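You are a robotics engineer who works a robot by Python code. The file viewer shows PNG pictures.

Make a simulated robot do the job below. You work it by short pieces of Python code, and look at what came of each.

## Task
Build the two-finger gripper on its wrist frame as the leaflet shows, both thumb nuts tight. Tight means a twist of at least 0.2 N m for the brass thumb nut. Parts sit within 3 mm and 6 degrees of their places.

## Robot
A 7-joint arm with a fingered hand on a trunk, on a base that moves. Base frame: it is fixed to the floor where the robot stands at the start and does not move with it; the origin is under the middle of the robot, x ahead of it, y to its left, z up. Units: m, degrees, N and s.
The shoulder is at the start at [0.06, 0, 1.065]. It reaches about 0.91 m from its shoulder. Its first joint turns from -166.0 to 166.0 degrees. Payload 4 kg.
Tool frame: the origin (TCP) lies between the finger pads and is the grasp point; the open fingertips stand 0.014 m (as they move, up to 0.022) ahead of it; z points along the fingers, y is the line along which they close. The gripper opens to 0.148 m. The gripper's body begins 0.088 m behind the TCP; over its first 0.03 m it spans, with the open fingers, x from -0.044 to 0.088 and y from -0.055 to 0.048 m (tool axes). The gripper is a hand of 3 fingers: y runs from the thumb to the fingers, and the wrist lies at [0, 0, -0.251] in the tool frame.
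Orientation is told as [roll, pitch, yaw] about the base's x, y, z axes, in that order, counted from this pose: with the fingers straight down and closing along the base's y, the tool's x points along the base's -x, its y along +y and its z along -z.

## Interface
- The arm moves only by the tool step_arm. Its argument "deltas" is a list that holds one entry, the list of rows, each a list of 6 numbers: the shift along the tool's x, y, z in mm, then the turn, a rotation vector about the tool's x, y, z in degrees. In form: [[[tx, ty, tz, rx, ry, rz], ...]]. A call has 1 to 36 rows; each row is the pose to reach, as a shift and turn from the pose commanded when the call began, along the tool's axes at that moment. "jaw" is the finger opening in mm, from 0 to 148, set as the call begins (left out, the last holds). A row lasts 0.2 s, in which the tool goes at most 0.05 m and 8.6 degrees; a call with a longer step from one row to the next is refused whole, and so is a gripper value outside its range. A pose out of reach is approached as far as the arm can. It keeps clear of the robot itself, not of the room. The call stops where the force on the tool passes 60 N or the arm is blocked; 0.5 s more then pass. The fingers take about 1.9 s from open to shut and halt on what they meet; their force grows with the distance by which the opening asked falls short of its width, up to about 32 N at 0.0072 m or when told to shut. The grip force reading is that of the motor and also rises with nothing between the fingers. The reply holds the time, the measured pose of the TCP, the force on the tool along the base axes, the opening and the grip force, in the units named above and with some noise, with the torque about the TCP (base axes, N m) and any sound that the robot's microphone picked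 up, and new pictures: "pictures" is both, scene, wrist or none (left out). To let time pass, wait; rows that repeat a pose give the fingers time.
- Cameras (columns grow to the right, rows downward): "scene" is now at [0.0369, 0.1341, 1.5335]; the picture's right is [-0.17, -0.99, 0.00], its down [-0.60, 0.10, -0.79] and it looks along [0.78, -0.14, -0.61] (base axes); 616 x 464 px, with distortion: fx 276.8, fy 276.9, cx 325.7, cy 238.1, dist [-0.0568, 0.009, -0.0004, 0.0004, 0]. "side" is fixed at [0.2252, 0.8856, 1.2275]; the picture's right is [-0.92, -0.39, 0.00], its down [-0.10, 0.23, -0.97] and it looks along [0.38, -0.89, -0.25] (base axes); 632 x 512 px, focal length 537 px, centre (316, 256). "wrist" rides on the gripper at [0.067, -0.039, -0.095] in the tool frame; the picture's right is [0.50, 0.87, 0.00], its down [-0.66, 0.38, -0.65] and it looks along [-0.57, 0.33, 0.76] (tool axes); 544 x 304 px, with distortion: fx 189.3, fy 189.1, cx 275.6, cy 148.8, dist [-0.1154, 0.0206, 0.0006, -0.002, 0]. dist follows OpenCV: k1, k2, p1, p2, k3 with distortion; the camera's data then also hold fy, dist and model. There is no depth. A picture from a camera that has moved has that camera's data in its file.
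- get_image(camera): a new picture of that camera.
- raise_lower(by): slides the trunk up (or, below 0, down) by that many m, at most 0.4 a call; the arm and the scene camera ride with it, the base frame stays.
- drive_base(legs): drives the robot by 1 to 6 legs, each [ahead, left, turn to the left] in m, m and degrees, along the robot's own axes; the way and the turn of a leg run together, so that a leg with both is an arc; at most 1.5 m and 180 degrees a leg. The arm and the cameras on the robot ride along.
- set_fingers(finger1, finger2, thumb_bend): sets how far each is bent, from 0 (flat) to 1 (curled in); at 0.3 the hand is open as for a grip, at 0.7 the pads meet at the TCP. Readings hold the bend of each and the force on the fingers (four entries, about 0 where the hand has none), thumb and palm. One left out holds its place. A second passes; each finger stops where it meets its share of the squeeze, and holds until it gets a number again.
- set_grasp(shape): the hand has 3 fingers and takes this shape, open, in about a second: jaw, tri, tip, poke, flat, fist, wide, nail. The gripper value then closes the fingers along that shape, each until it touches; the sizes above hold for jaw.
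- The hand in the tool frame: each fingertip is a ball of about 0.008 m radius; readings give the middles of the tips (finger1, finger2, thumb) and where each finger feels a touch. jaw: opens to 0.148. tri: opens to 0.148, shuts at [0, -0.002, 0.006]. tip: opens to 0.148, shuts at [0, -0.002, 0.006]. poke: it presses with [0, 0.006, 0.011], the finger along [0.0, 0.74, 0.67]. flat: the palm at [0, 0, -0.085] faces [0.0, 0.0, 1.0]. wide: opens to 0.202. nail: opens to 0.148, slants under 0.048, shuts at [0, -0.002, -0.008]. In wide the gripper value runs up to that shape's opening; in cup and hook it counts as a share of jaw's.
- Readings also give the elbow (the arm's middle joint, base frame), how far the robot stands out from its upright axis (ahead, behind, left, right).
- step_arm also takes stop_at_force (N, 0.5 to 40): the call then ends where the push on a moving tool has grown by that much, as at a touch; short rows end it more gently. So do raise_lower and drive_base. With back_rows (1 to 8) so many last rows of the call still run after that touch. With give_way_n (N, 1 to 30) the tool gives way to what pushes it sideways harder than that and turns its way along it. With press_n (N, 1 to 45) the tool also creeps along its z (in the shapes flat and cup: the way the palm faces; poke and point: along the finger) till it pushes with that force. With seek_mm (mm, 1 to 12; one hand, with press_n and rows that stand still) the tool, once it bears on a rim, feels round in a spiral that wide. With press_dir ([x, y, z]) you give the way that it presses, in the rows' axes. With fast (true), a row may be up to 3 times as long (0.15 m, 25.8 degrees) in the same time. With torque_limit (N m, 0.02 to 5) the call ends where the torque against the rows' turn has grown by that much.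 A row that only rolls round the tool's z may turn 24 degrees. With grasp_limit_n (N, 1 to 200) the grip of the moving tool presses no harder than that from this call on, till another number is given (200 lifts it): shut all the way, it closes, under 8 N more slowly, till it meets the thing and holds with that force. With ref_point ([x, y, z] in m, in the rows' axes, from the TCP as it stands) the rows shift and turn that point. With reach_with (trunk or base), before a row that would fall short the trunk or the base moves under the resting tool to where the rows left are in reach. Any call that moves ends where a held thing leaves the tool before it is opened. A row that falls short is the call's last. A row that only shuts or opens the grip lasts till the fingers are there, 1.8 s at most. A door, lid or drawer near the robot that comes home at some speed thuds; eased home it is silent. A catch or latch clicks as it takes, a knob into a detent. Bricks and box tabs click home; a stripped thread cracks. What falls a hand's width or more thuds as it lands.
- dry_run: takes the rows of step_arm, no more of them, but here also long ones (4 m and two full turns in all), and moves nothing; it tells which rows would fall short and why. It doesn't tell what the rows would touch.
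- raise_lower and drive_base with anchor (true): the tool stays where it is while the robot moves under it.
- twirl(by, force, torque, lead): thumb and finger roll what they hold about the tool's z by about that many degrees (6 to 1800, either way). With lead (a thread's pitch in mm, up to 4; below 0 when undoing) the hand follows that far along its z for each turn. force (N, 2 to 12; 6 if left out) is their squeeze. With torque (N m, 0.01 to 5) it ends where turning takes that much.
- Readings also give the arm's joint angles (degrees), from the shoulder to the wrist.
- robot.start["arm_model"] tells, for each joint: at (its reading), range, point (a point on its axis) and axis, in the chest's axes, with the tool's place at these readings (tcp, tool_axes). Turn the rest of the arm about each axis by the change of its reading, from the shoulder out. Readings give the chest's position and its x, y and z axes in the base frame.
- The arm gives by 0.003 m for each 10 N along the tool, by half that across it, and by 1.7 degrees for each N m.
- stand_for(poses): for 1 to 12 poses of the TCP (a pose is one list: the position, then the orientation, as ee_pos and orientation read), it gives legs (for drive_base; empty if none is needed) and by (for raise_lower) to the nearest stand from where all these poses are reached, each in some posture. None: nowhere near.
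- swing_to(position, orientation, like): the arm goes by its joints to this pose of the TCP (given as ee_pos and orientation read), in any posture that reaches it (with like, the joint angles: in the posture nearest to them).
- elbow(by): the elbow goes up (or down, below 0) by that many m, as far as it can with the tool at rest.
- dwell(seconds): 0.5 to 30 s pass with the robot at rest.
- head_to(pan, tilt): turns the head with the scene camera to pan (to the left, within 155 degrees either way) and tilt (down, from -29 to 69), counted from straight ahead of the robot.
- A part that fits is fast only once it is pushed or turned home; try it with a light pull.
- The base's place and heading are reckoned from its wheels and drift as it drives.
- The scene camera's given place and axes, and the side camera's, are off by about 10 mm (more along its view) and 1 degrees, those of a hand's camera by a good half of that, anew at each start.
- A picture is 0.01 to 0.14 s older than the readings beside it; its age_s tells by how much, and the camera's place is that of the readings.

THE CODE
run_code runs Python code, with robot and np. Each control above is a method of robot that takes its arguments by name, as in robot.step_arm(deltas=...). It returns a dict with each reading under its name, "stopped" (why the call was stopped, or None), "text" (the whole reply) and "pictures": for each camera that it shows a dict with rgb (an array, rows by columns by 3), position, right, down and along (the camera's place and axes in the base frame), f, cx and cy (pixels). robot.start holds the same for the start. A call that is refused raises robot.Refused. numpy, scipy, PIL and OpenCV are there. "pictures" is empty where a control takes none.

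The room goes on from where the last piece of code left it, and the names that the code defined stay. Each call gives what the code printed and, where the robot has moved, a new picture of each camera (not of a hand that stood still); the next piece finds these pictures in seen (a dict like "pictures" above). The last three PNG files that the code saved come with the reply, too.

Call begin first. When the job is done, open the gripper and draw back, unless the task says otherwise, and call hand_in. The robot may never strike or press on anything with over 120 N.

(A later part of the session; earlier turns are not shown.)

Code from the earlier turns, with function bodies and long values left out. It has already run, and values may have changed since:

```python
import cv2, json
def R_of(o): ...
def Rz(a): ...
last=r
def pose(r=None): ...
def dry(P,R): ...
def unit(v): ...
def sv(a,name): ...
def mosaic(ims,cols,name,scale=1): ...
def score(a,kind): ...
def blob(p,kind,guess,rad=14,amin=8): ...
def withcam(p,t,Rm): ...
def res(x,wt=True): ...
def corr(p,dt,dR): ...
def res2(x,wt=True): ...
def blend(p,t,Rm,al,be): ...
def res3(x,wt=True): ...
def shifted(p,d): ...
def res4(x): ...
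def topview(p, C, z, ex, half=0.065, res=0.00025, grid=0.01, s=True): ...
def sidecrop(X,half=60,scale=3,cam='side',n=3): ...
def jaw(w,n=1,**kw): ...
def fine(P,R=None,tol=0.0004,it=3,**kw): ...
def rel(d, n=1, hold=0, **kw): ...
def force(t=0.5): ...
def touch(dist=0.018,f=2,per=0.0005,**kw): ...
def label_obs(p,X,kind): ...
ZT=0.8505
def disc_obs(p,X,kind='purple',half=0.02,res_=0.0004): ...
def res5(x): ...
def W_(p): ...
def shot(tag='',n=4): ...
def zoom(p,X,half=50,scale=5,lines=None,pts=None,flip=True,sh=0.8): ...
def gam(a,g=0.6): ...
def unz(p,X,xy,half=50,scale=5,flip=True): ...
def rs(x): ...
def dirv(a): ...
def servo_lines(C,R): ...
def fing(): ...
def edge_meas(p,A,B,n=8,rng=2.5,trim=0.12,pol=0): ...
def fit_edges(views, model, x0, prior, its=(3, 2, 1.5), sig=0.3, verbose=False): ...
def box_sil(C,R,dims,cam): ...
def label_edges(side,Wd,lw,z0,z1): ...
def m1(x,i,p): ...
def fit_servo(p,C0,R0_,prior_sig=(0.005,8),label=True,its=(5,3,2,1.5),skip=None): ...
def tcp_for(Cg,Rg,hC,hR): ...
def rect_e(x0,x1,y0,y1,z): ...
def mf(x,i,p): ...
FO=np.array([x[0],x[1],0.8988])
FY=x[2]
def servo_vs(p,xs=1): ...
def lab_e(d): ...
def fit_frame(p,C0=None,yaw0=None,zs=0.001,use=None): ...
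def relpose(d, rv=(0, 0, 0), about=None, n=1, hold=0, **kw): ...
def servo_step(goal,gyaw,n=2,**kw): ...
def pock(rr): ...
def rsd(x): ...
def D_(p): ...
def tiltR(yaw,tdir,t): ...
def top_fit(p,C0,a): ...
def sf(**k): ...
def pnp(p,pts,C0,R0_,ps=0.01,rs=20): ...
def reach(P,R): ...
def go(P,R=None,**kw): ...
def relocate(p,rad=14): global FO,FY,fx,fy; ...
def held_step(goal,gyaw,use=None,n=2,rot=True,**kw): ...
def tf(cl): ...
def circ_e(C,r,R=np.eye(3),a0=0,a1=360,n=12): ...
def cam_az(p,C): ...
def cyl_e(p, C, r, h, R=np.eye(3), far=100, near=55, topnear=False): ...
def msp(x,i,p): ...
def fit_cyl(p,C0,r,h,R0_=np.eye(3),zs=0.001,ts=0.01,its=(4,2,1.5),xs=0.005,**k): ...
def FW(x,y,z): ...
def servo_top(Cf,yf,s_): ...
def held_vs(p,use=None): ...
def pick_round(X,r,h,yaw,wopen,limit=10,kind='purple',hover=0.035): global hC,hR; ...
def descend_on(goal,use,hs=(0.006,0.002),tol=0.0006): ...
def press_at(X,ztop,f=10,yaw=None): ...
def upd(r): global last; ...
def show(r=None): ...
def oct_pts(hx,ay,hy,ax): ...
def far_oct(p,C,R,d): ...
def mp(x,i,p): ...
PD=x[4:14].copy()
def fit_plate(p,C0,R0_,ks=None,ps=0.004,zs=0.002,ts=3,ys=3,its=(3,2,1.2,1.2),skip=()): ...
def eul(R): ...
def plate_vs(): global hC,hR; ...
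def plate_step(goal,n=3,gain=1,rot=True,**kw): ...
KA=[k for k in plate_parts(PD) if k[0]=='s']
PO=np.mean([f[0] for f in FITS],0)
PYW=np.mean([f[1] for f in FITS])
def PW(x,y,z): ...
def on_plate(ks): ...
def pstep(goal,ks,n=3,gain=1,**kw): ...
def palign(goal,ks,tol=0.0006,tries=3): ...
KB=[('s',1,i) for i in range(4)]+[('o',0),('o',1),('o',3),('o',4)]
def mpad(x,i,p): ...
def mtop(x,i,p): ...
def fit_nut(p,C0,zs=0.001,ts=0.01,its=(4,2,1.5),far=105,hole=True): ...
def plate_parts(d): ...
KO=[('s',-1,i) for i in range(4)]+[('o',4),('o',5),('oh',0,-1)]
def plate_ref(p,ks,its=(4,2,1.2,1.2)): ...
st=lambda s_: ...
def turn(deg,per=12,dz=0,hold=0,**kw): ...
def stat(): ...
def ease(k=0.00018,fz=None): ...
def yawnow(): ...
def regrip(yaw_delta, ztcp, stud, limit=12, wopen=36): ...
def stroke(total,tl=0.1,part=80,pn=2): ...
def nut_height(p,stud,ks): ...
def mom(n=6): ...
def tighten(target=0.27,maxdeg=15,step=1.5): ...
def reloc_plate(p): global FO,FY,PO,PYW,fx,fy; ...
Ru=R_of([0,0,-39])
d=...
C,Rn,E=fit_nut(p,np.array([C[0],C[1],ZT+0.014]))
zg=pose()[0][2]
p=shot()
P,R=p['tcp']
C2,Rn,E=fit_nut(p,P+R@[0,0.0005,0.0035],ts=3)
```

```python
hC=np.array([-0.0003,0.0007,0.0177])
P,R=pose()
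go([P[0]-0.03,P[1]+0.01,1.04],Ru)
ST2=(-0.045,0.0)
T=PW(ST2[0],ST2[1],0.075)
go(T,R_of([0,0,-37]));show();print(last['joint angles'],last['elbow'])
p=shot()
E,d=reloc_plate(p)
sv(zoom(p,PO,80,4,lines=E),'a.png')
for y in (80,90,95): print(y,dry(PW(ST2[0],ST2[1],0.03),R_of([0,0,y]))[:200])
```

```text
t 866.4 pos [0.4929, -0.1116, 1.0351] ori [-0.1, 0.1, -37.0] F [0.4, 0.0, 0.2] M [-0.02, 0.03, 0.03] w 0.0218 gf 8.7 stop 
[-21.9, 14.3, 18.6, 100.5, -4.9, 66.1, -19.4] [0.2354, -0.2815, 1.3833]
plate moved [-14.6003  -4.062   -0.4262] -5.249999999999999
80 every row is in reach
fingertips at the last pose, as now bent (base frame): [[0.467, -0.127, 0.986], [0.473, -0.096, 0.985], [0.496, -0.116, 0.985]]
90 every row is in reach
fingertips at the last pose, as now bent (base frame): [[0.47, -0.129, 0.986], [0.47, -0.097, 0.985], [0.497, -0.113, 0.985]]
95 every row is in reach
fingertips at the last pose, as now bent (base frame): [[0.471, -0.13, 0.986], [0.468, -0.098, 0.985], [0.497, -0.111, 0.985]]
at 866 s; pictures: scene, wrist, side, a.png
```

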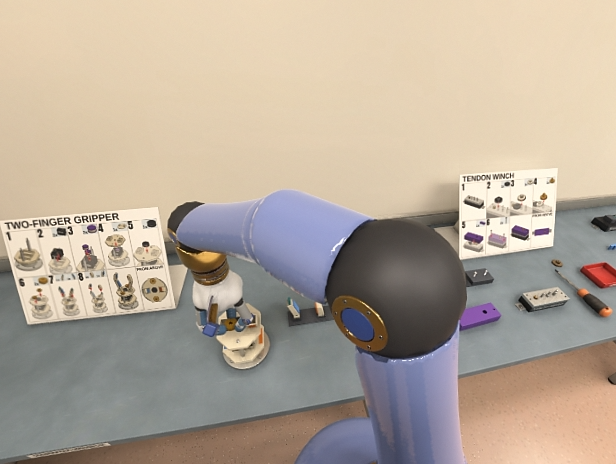

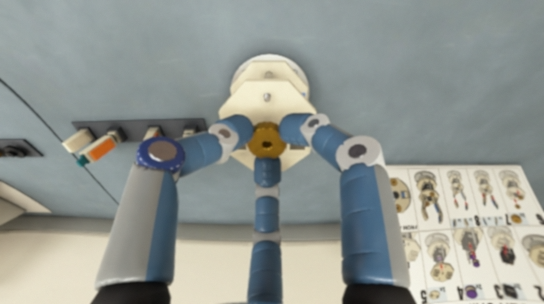

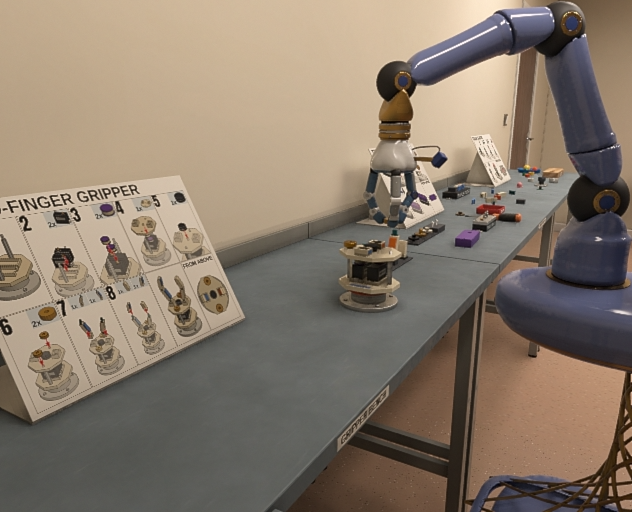

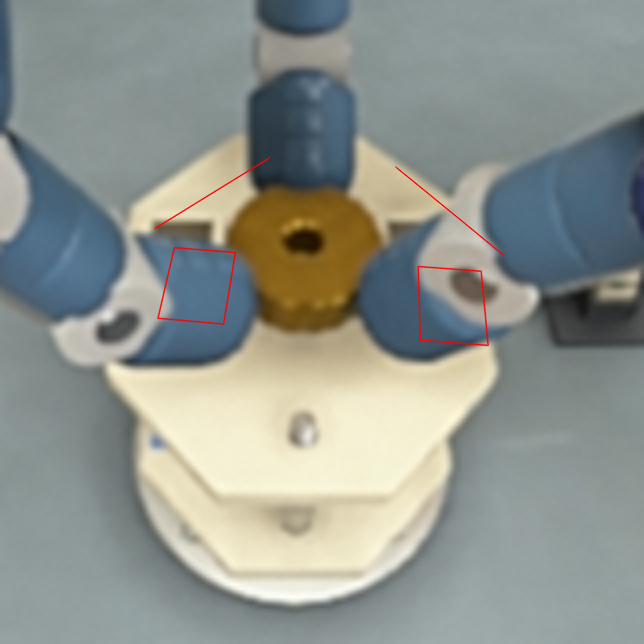

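```python
PO=PO-d;FO=FO-d;PYW+=5.25;FY+=5.25;fx=dirv(FY);fy=dirv(FY+90);print(PO,PYW)
go(PW(0,0,0.075),R_of([0,0,-37]))
p=shot()
ks=KA+[k for k in far_oct(p,PO,Rz(PYW),PD) if k[1] in(1,3,5,7)]
print(ks,oct_pts(*PD[:4]))
Cp,Rp,E=fit_plate(p,PO,Rz(PYW),ks=KA+[('o',3),('o',5)],ts=0.2,zs=0.001,its=(2.5,2,1.2,1.2));print((Cp-PO)*1000,eul(Rp))
sv(zoom(p,PO,80,4,lines=E),'a.png')
```

```text
[ 0.537  -0.1187  0.9603] -7.699999999999999
[('s', 1, 0), ('s', 1, 1), ('s', 1, 2), ('s', 1, 3), ('s', -1, 0), ('s', -1, 1), ('s', -1, 2), ('s', -1, 3), ('o', 1), ('o', 5), ('o', 7)] [array([ 0.0603, -0.0201,  0.    ]), array([0.0603, 0.0201, 0.    ]), array([0.0279, 0.0505, 0.    ]), array([-0.0279,  0.0505,  0.    ]), array([-0.0603,  0.0201,  0.    ]), array([-0.0603, -0.0201,  0.    ]), array([-0.0279, -0.0505,  0.    ]), array([ 0.0279, -0.0505,  0.    ])]
[-0.5219 -2.2318 -0.9626] [-7.69  0.02  0.01]
at 867 s; pictures: scene, wrist, side, a.png
```

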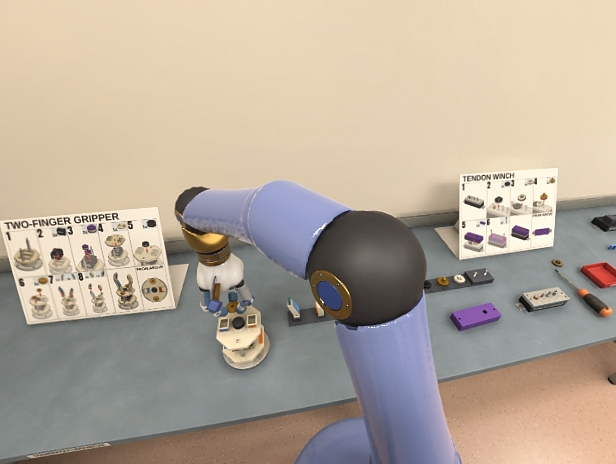

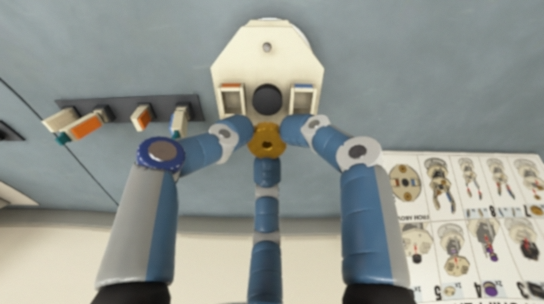

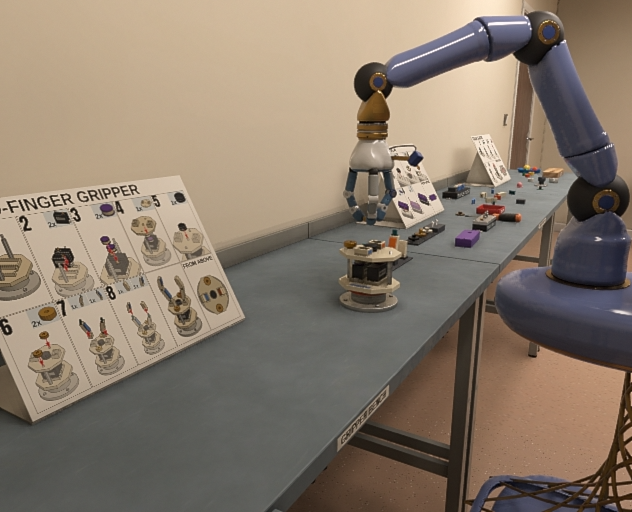

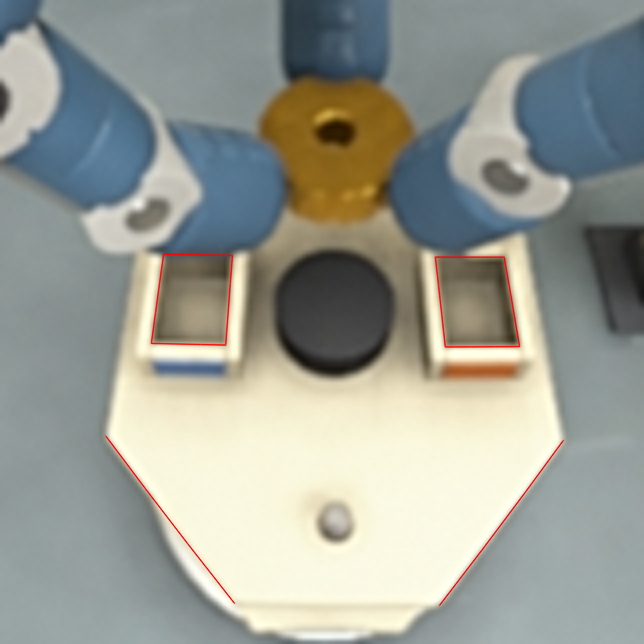

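```python
d=Cp-PO;d[2]=0;PO=PO+d;FO=FO+d
go(PW(-0.045,0,0.05),R_of([0,0,30]))
go(PW(-0.045,0,0.04),R_of([0,0,92]));show();print(last['joint angles'],last['elbow'])
p=shot()
PP=plate_parts(PD)
E=[(PO+Rz(PYW)@a,PO+Rz(PYW)@b) for k,(a,b) in PP.items()]
sv(zoom(p,PW(-0.03,0,0),85,4,lines=E,pts=[PW(-0.045,0,0.006)]),'a.png')
print(list(PP))
```

```text
t 871.8 pos [0.493, -0.1164, 1.0024] ori [0.1, -0.1, 91.9] F [0.3, 0.5, -1.0] M [0.01, 0.02, -0.01] w 0.0221 gf 8.2 stop 
[-3.9, 18.9, 40.1, 104.6, -13.6, 61.4, -141.2] [0.2594, -0.3063, 1.3755]
[('o', 0), ('o', 1), ('o', 2), ('o', 3), ('o', 4), ('o', 5), ('o', 6), ('o', 7), ('h', 1, 0), ('h', 1, 1), ('h', 1, 2), ('h', 1, 3), ('h', 1, 4), ('h', 1, 5), ('s', 1, 0), ('s', 1, 1), ('s', 1, 2), ('s', 1, 3), ('h', -1, 0), ('h', -1, 1), ('h', -1, 2), ('h', -1, 3), ('h', -1, 4), ('h', -1, 5), ('s', -1, 0), ('s', -1, 1), ('s', -1, 2), ('s', -1, 3), ('b', 0), ('b', 1), ('b', 2), ('b', 3), ('b', 4), ('b', 5), ('b', 6), ('b', 7), ('op', 5), ('op', 7), ('oh', 0, -1), ('oh', 4, -1)]
at 872 s; pictures: scene, wrist, side, a.png
```

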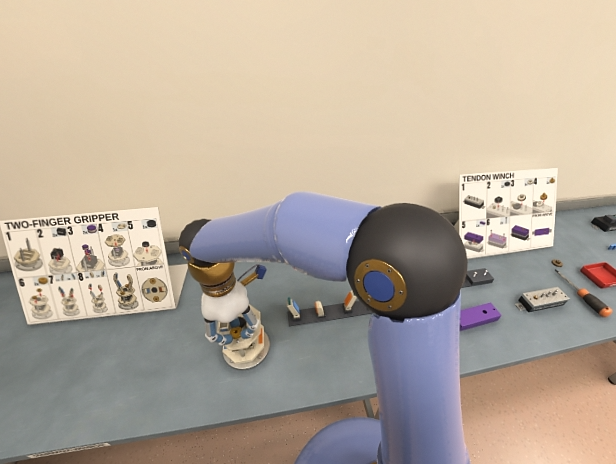

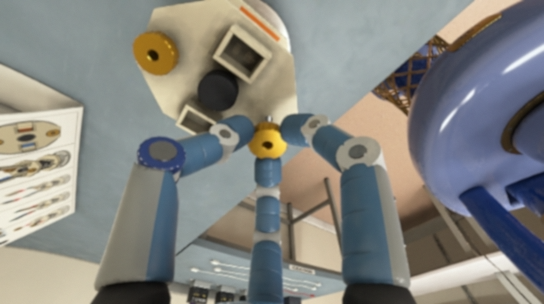

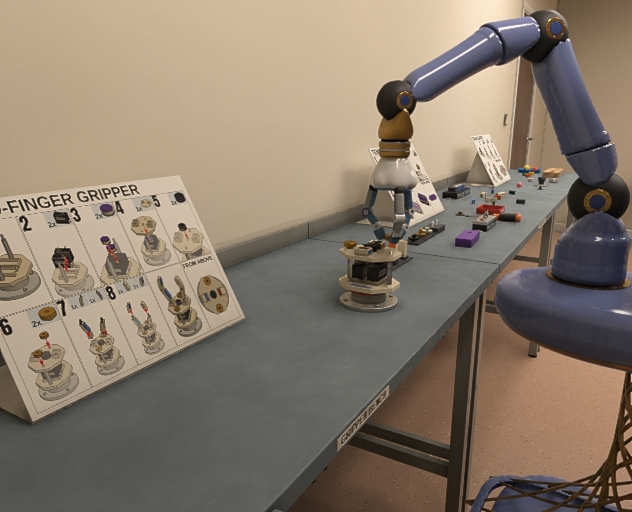

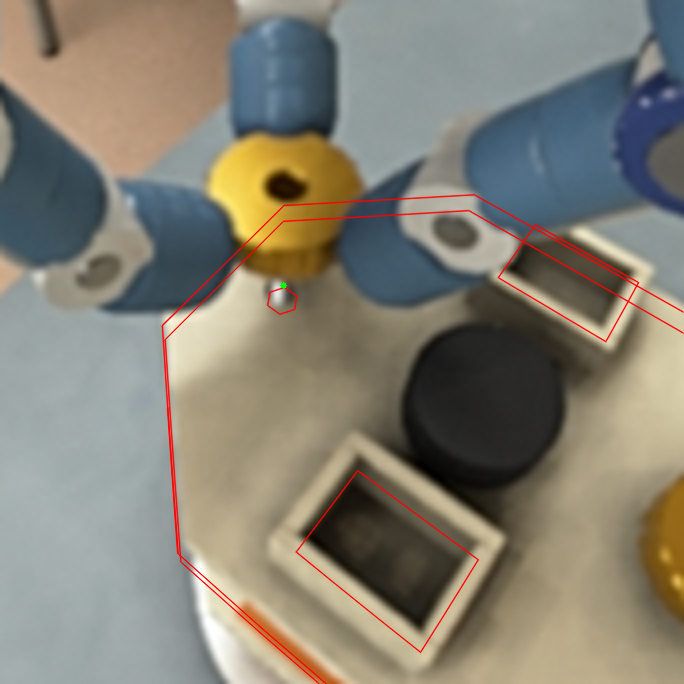

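```python
KN=[('s',-1,i) for i in range(4)]+[('o',5),('s',1,0),('s',1,1),('s',1,2),('s',1,3)]
print([(k,np.round(np.array(PP[k])*1000,1).tolist()) for k in KN])
KN=[('s',-1,i) for i in range(4)]+[('o',5),('o',0),('o',1)]
def plate_ref(p,ks,its=(4,2,1.2,1.2)):
    C,Rp,E=fit_plate(p,PO,Rz(PYW),ks=ks,ps=0.002,zs=0.001,ts=0.15,ys=0.5,its=(4,3))
    C,Rp,E=fit_plate(p,C,Rz(PYW),ks=ks,ps=0.003,zs=0.0015,ts=0.15,ys=1,its=(2,1.5,1.2,1.2));return C,eul(Rp)[0],E
p,r_,Cp,yf,E=on_plate(KN);print((Cp-PO)*1000,yf)
P,R=p['tcp'];C2,Rn,E2=fit_nut(p,P+R@[0,0.0005,0.004],ts=3);print(R.T@(C2-P),eul(Rn))
sv(zoom(p,PW(-0.01,0,0),100,4,lines=E+E2,pts=[Cp+Rz(yf)@[-0.045,0,0.006]]),'a.png')
```

```text
[(('s', -1, 0), [[-11.2, -40.3, 12.9], [11.2, -40.3, 12.9]]), (('s', -1, 1), [[11.2, -40.3, 12.9], [11.2, -23.9, 12.9]]), (('s', -1, 2), [[11.2, -23.9, 12.9], [-11.2, -23.9, 12.9]]), (('s', -1, 3), [[-11.2, -23.9, 12.9], [-11.2, -40.3, 12.9]]), (('o', 5), [[-60.3, -20.1, 0.0], [-27.9, -50.5, 0.0]]), (('s', 1, 0), [[-11.2, 23.9, 12.9], [11.2, 23.9, 12.9]]), (('s', 1, 1), [[11.2, 23.9, 12.9], [11.2, 40.3, 12.9]]), (('s', 1, 2), [[11.2, 40.3, 12.9], [-11.2, 40.3, 12.9]]), (('s', 1, 3), [[-11.2, 40.3, 12.9], [-11.2, 23.9, 12.9]])]
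held on plate [-42.84  -3.24  24.79] by tcp [-44.5  -1.1  24.4]
[-1.3195  2.6133 -0.3605] -7.36
[-0.0007  0.0014  0.0045] [-0.   -0.34  1.43]
at 872 s; pictures: a.png
```

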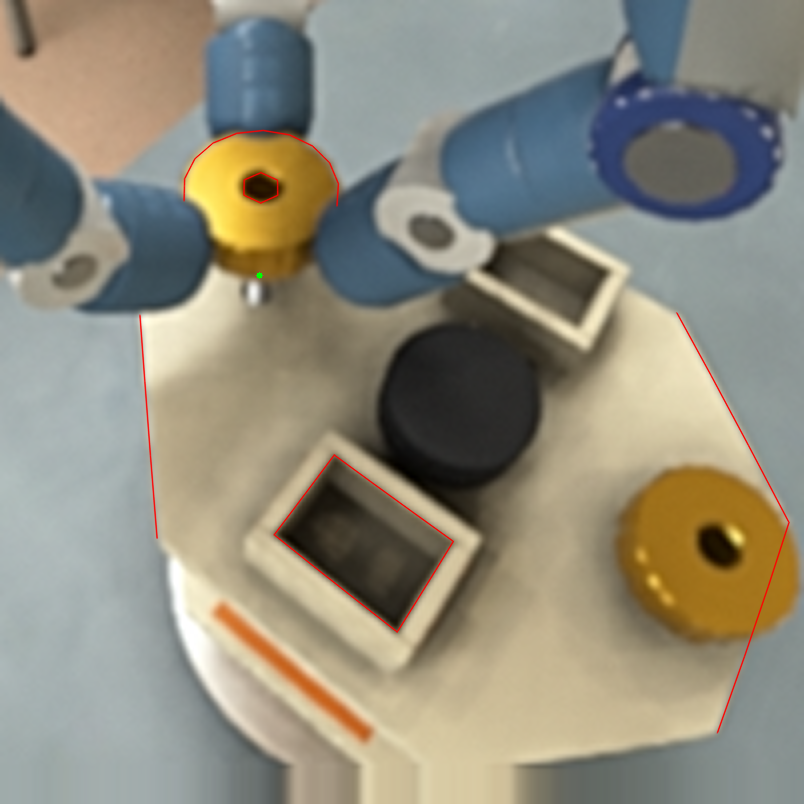

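```python
views=[(p,Cp,yf)]
ims=[zoom(p,Cp+Rz(yf)@[-0.045,0,0.004],16,12,pts=[Cp+Rz(yf)@[-0.045,0,z] for z in(0,0.006)])]
rel([0,0,0.006])
for y,ks in ((20,[('s',-1,i) for i in range(4)]+[('o',4),('o',5),('o',6)]),(-95,[('s',1,i) for i in range(4)]+[('o',2),('o',3),('o',4)]),(-165,[('s',1,i) for i in range(4)]+[('o',3),('o',7),('o',0)])):
    P,R=pose();go(P,R_of([0,0,y]))
    p,r_,Cp,yf,E=on_plate(ks);print((Cp-PO)*1000,yf)
    views.append((p,Cp,yf))
    ims.append(zoom(p,Cp+Rz(yf)@[-0.045,0,0.004],16,12,pts=[Cp+Rz(yf)@[-0.045,0,z] for z in(0,0.006)]))
    ims.append(cv2.resize(zoom(p,PW(-0.02,0,0),99,2,lines=E),(396,396)))
mosaic(ims,4,'a.png')
```

```text
held on plate [-41.28  -0.82  27.09] by tcp [-43.2   1.7  29.5]
[-1.6109  2.2713  2.4342] -8.42
held on plate [-42.54  -0.79  28.02] by tcp [-45.1   0.9  29.3]
[-2.2877  2.5196  1.3034] -7.06
held on plate [-43.73  -0.85  30.07] by tcp [-45.    0.6  28.6]
[-1.0563  1.7924 -1.4441] -7.47
at 881 s; pictures: scene, wrist, side, a.png
```

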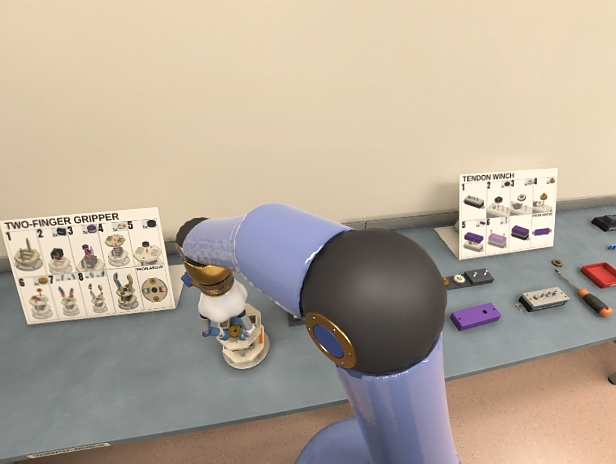

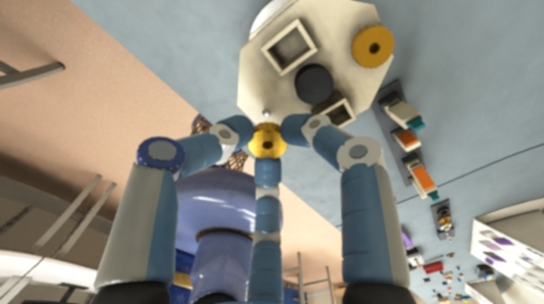

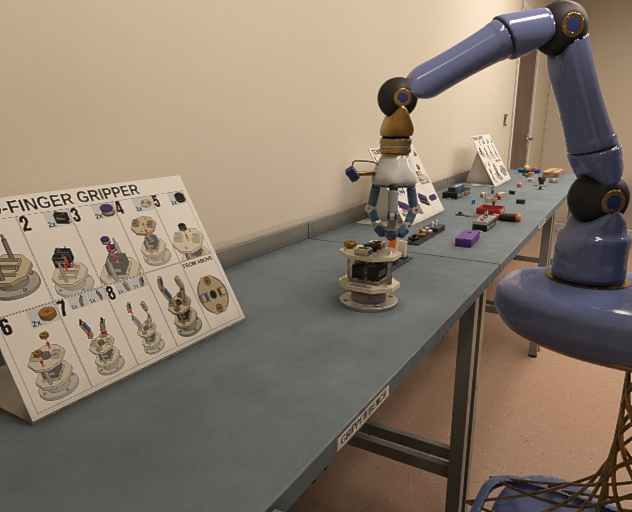

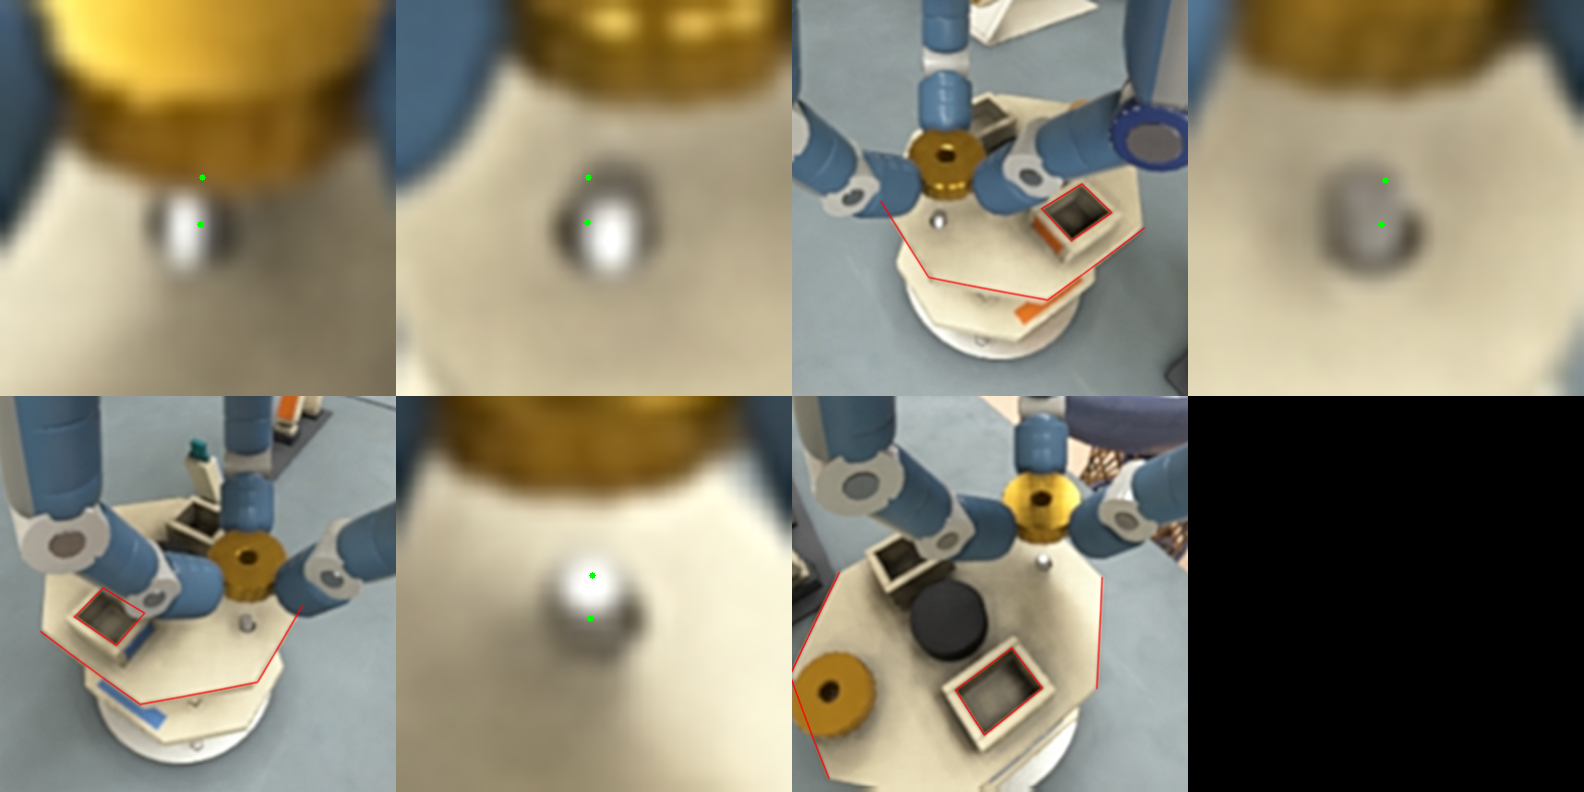

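```python
PO=PO+[-0.0015,0.0023,0];FO=FO+[-0.0015,0.0023,0];PYW=-7.5
for y in (-60,40,96):
    go(PW(-0.045,0,0.047),R_of([0,0,y]))
print(last['joint angles'])
KN=[('s',-1,i) for i in range(4)]+[('o',5),('o',1)]
hC=np.array([-0.0004,0.0009,0.0177])
goal=np.array([-0.0454,-0.0004,0.026])
pstep(goal,KN)
p,r_,Cp,yf,E=palign(goal,KN)
P,R=p['tcp'];C2,Rn,E2=fit_nut(p,P+R@[0,0.0005,0.004],ts=3);print(R.T@(C2-P),eul(Rn))
sv(zoom(p,PW(-0.035,0,0),60,6,lines=E+E2+[(C2,C2-[0,0,0.04])],pts=[Cp+Rz(yf)@[-0.045,0,0.005]]),'a.png')
```

```text
[-2.9, 18.3, 41.9, 104.6, -13.9, 62.2, -144.7]
held on plate [-46.53  -1.66  29.9 ] by tcp [-46.9  -1.6  30.7]
held on plate [-44.88  -0.51  26.41] by tcp [-45.5  -1.   24.6]
[-0.0006  0.0012  0.0045] [0.01 0.94 1.  ]
at 891 s; pictures: scene, wrist, side, a.png
```

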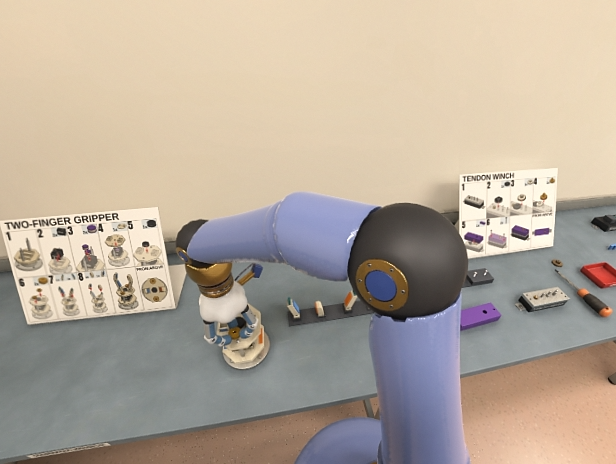

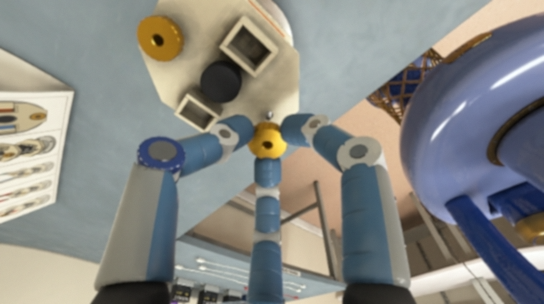

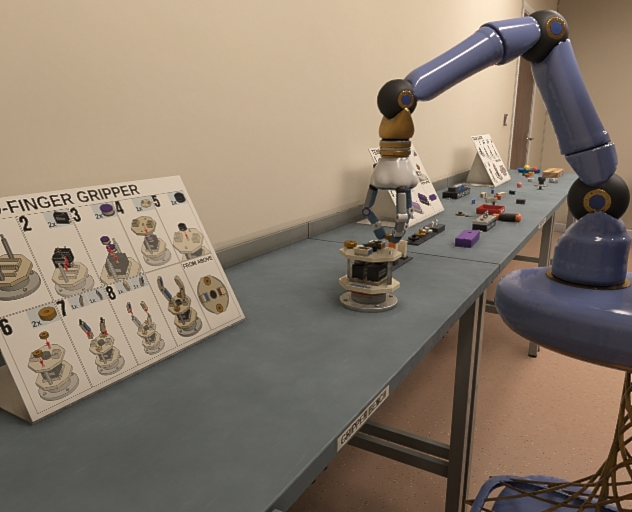

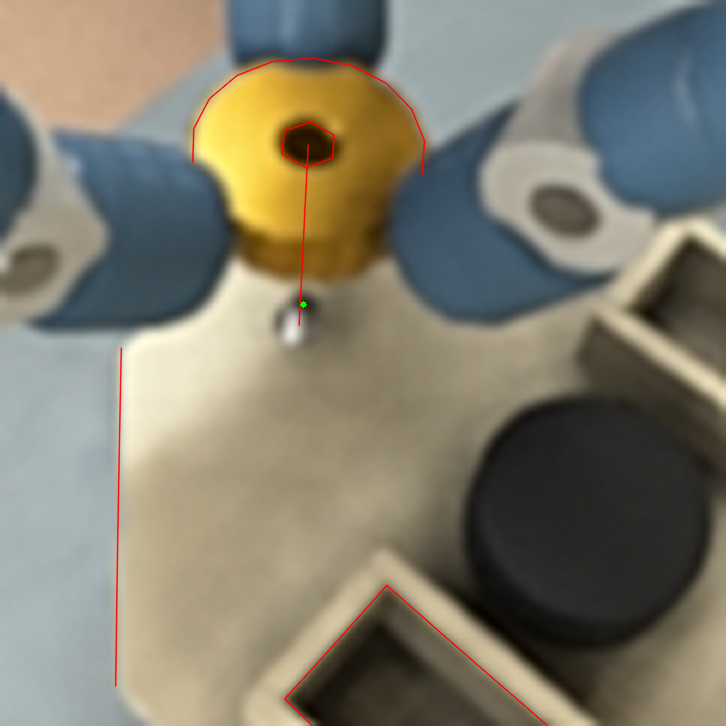

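```python
goal=np.array([-0.0452,-0.0007,0.016])
pstep(goal,KN,n=4,gain=0.7,stop_at_force=2)
goal[2]=0.009
pstep(goal,KN,n=5,gain=0.7,stop_at_force=2)
p,r_,Cp,yf,E=palign(goal,KN,tol=0.0005)
touch(0.008,2,per=0.0003);show()
p,r_,Cp,yf,E=on_plate(KN)
P,R=p['tcp'];C2,Rn,E2=fit_nut(p,P+R@[0,0.0005,0.004],ts=3);print(R.T@(C2-P),eul(Rn),force())
sv(zoom(p,PW(-0.035,0,0),70,5,lines=E+E2),'a.png')
```

```text
held on plate [-44.89  -0.51  26.41] by tcp [-45.5  -1.   24.6]
held on plate [-45.81   0.18  16.45] by tcp [-45.4   0.7  15. ]
held on plate [-44.97  -1.14   9.21] by tcp [-45.2   0.6   7.1]
t 896.7 pos [0.4911, -0.1137, 0.9826] ori [-0.2, -0.1, 96.0] F [-0.8, 1.7, -1.0] M [0.03, -0.01, -0.01] w 0.0224 gf 11.0 stop stopped in row 12: the force on the tool changed by as much as was ask
held on plate [-44.57  -1.17   5.06] by tcp [-45.1  -0.6   4.6]
[-0.0005  0.0008  0.0039] [-0.   -0.1   1.39] [ 0.35  1.64 -1.43]
at 897 s; pictures: scene, wrist, side, a.png
```

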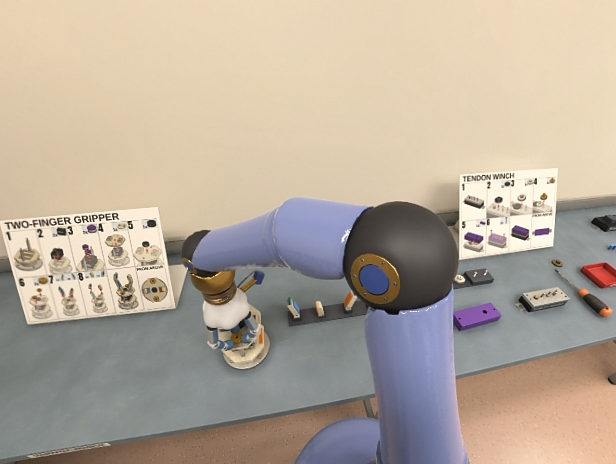

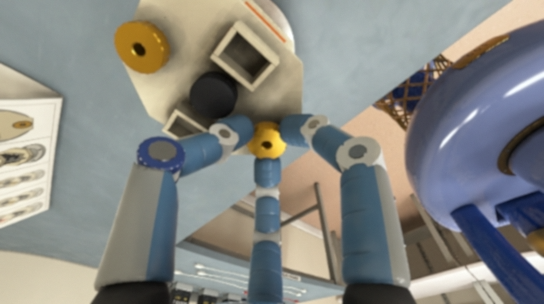

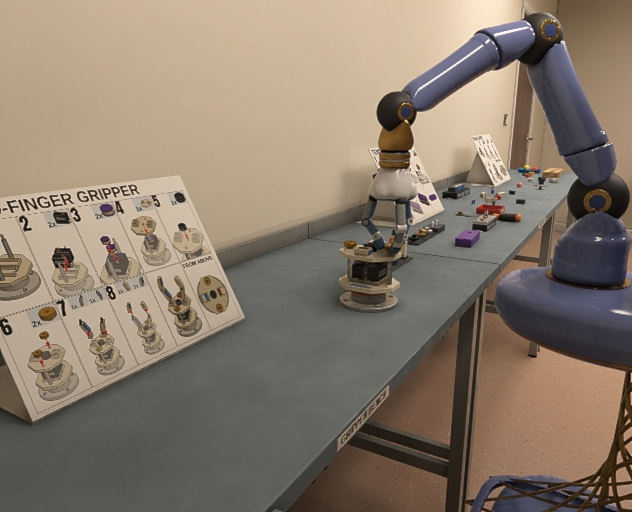

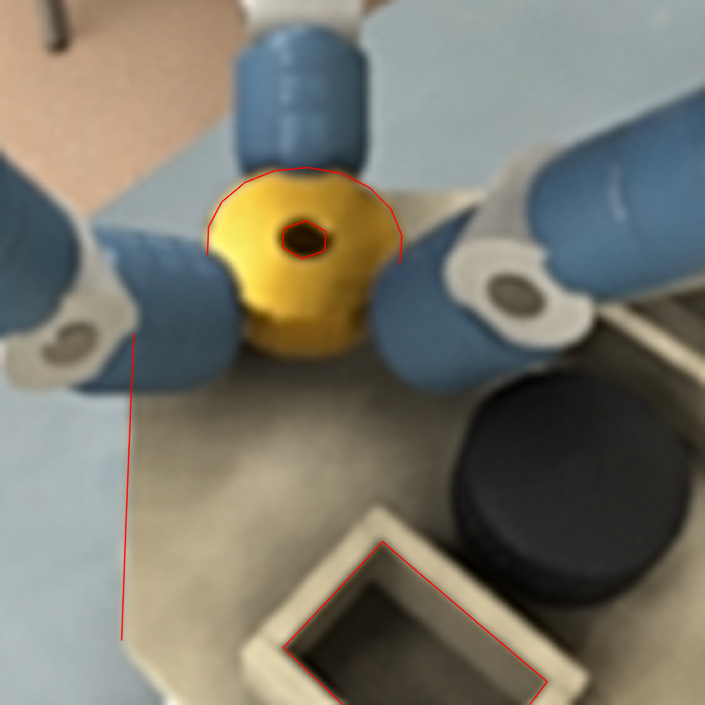

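```python
rel([0,0.0005,0]);print(force())
r=turn(30,press_n=3,torque_limit=0.15,ref_point=[0,0.0006,0]);stat();ease()
r=turn(60,press_n=3,torque_limit=0.15,ref_point=[0,0.0006,0]);stat();ease()
p=shot();P,R=p['tcp'];C2,Rn,E2=fit_nut(p,P+R@[0,0.0005,0.004],ts=3);print(R.T@(C2-P),eul(Rn),force())
sv(zoom(p,PW(-0.035,0,0),70,5,lines=E2),'a.png')
```

```text
[-0.14  0.45 -2.39]
  yaw [-0.1, -0.2, 65.6] bottom [-43.2   0.4   3.9] F [-0.1, 0.2, 3.7] M [0.05, -0.01, 0.04] ff [10.9, 11.4, 0.0, 0.1, 10.8, 0.1] j7 -115.0 
  yaw [0.1, -0.2, 5.9] bottom [-42.7   0.7   3.8] F [-0.5, -0.5, 1.9] M [-0.04, 0.01, 0.06] ff [10.7, 10.4, 0.0, 0.0, 10.6, 0.0] j7 -59.0 
[0.0004 0.0005 0.0031] [ 0.02 -1.34 -2.03] [-0.48  0.1   1.94]
at 902 s; pictures: scene, wrist, side, a.png
```

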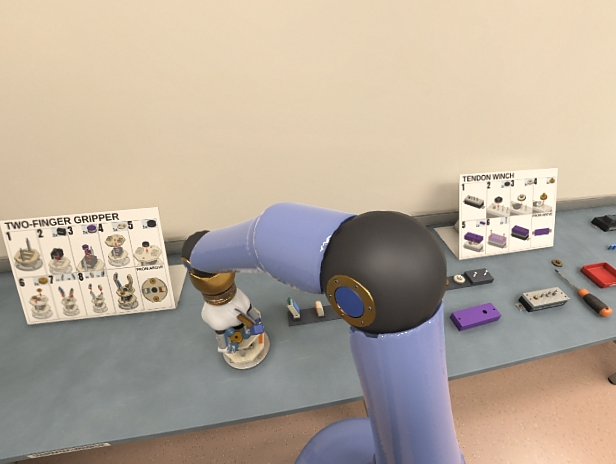

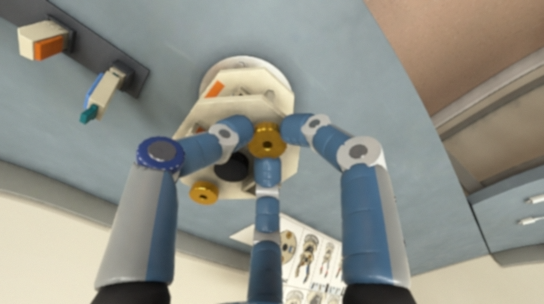

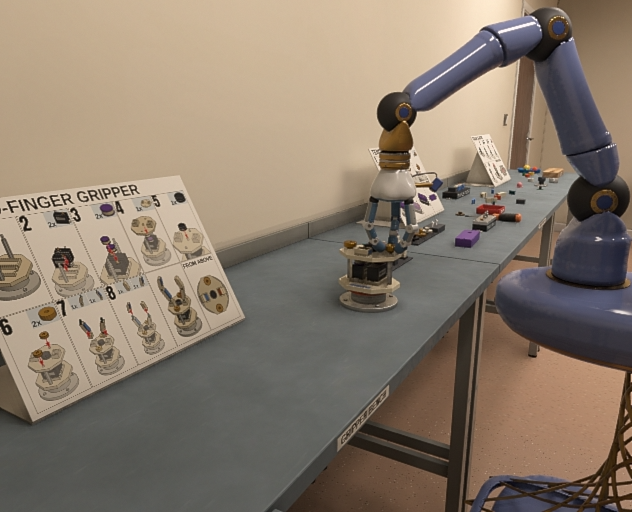

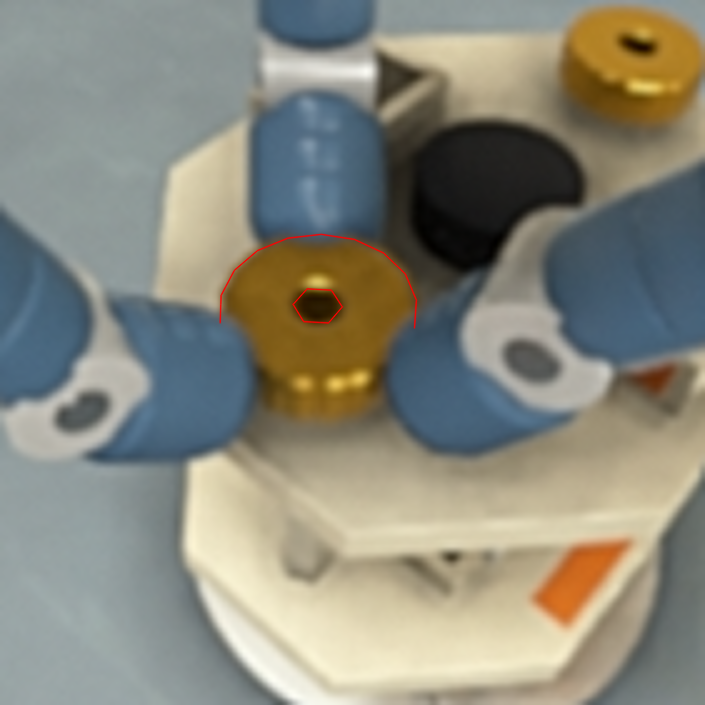

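```python
r=stroke(225,tl=0.12,part=75,pn=2)
print(last['joint angles'],last['elbow'])
F0_=force()
rel([0,0,0.0012]);print('pull',F0_,force());rel([0,0,-0.0008]);print(force());stat()
```

```text
yaw [0.0, -0.2, -69.2] bottom [-44.9  -0.6   4.1] F [1.0, 0.1, 1.5] M [-0.01, 0.0, 0.06] ff [8.4, 8.4, 0.1, 0.0, 8.1, 0.1] j7 12.3 
  yaw [0.0, -0.1, -144.2] bottom [-45.3  -1.1   4.1] F [-0.3, 0.1, 0.9] M [0.0, -0.01, 0.04] ff [8.9, 8.9, 0.0, 0.0, 9.1, 0.1] j7 83.5 
  yaw [0.0, -0.2, 140.8] bottom [-44.4  -0.7   3.2] F [0.2, -1.2, 2.6] M [-0.06, -0.01, 0.01] ff [8.7, 8.3, 0.0, 0.1, 8.1, 0.1] j7 154.8 
[-47.0, 17.1, -11.3, 106.4, 4.1, 56.8, 154.5] [0.232, -0.2416, 1.3759]
pull [-0.07 -0.67  2.57] [ 2.47  0.25 -0.29]
[ 1.2  -0.13  2.62]
  yaw [-0.1, -0.1, 141.0] bottom [-44.5  -1.    3. ] F [1.2, -0.13, 2.62] M [0.0, -0.01, 0.02] ff [11.4, 10.5, 0.1, 0.1, 11.4, 0.0] j7 154.4
at 913 s; pictures: scene, wrist, side
```

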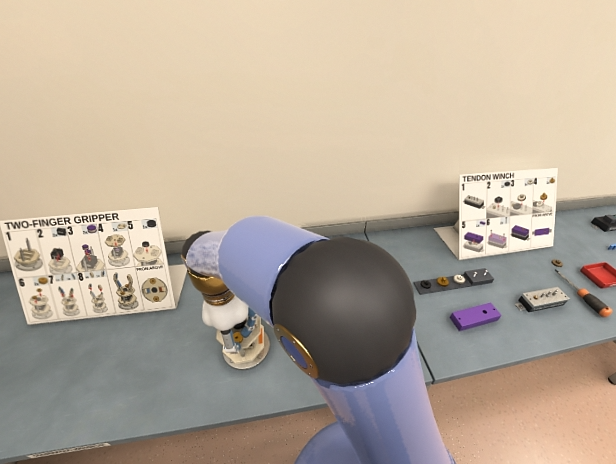

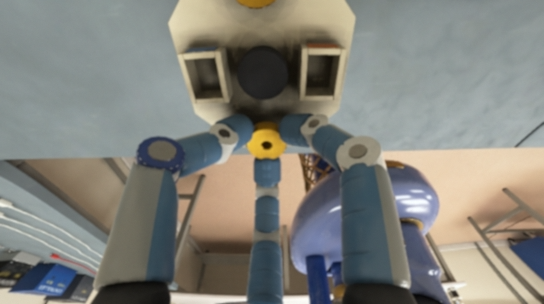

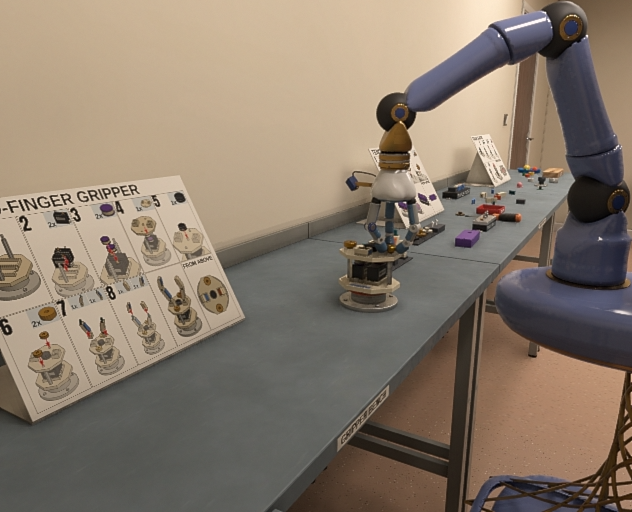

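```python
rel([0,0,0.0022],2);print('pull',force());rel([0,0,-0.001]);print(force())
nut_top=0.017
p=shot();h,E=nut_height(p,ST2,KA)
sv(zoom(p,PW(-0.025,0,0),80,4,lines=E),'a.png')
```

```text
pull [ 0.02 -0.36 -3.48]
[ 2.35  0.52 -0.69]
  nut top on plate [-44.99   0.07  16.2 ] tcp height 21.1
at 915 s; pictures: scene, wrist, side, a.png
```

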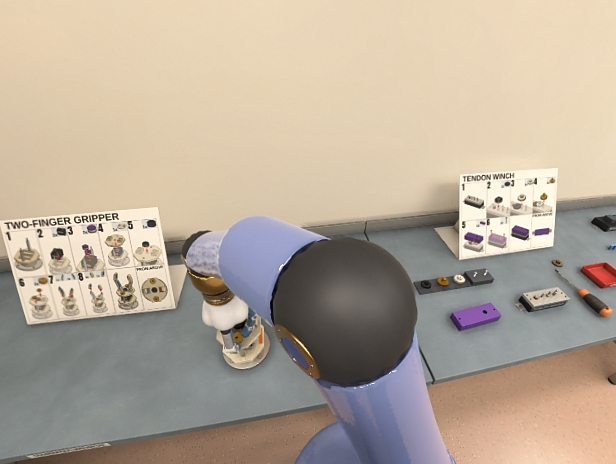

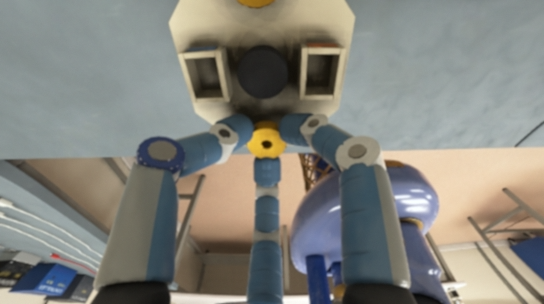

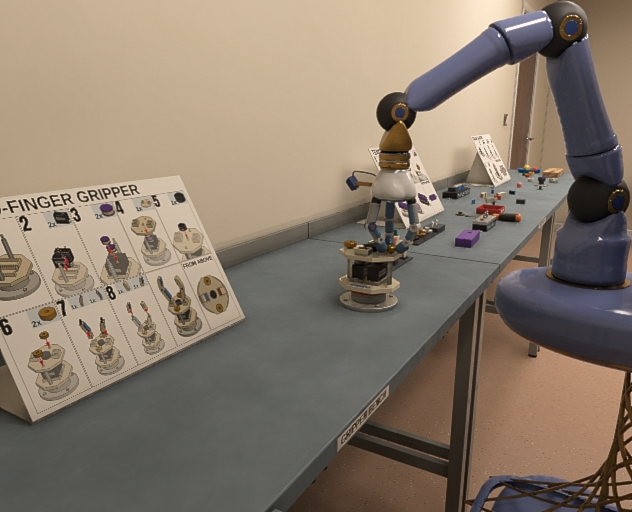

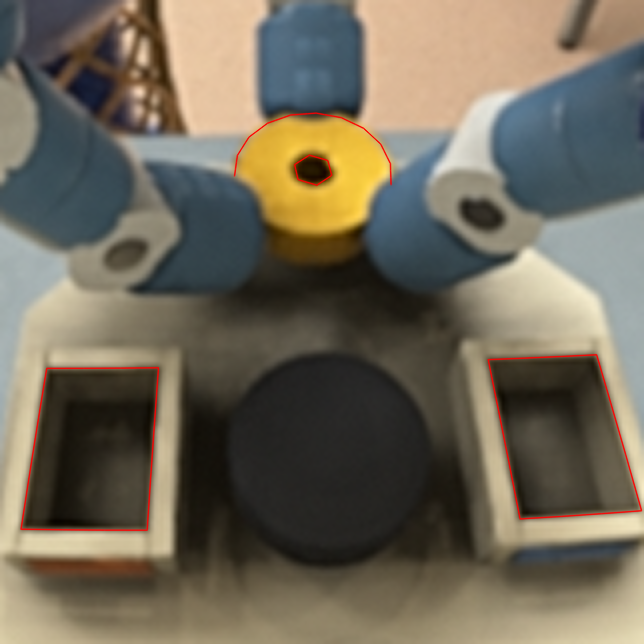

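```python
nut_top=0.0165
p,C_,E=regrip(326,0.021,ST2,wopen=35);print(last['joint angles'])
r=stroke(326,tl=0.1,part=82,pn=2)
p=shot();h,E=nut_height(p,ST2,KA)
sv(zoom(p,PW(-0.025,0,0),80,4,lines=E),'a.png')
```

```text
nut top [-43.6  -2.8  17.4] in tool [ 0.1 -2.2  1.6]
  grip [1.  0.9 0. ] [10.1, 10.8, 0.0, 0.0, 12.0, 0.0] [0.0043, 0.0055, 0.0063]
[-2.7, 21.2, 42.8, 106.9, -17.0, 58.2, -152.6]
  yaw [0.2, -0.2, 25.3] bottom [-44.7   1.8   1.8] F [3.3, 1.9, 1.7] M [0.0, 0.0, 0.04] ff [9.7, 12.5, 0.0, 0.1, 12.0, 0.0] j7 -77.5 
  yaw [0.3, -0.2, -56.2] bottom [-43.   -0.8   1. ] F [3.3, -0.5, 2.4] M [-0.02, -0.02, 0.03] ff [11.5, 12.1, 0.0, 0.1, 11.6, 0.0] j7 -0.5 
  yaw [-0.2, 0.0, -137.5] bottom [-44.   -2.2  -0.2] F [-1.3, -1.6, 1.0] M [0.0, 0.04, 0.02] ff [10.3, 12.4, 0.1, 0.0, 11.3, 0.0] j7 76.6 
  yaw [0.0, -0.2, 140.5] bottom [-44.9  -2.2  -0.4] F [-3.0, 1.9, 0.8] M [-0.01, 0.03, 0.03] ff [10.3, 13.1, 0.1, 0.1, 11.0, 0.0] j7 154.8 
  nut top on plate [-45.    -0.03  15.24] tcp height 17.6
at 936 s; pictures: scene, wrist, side, a.png
```

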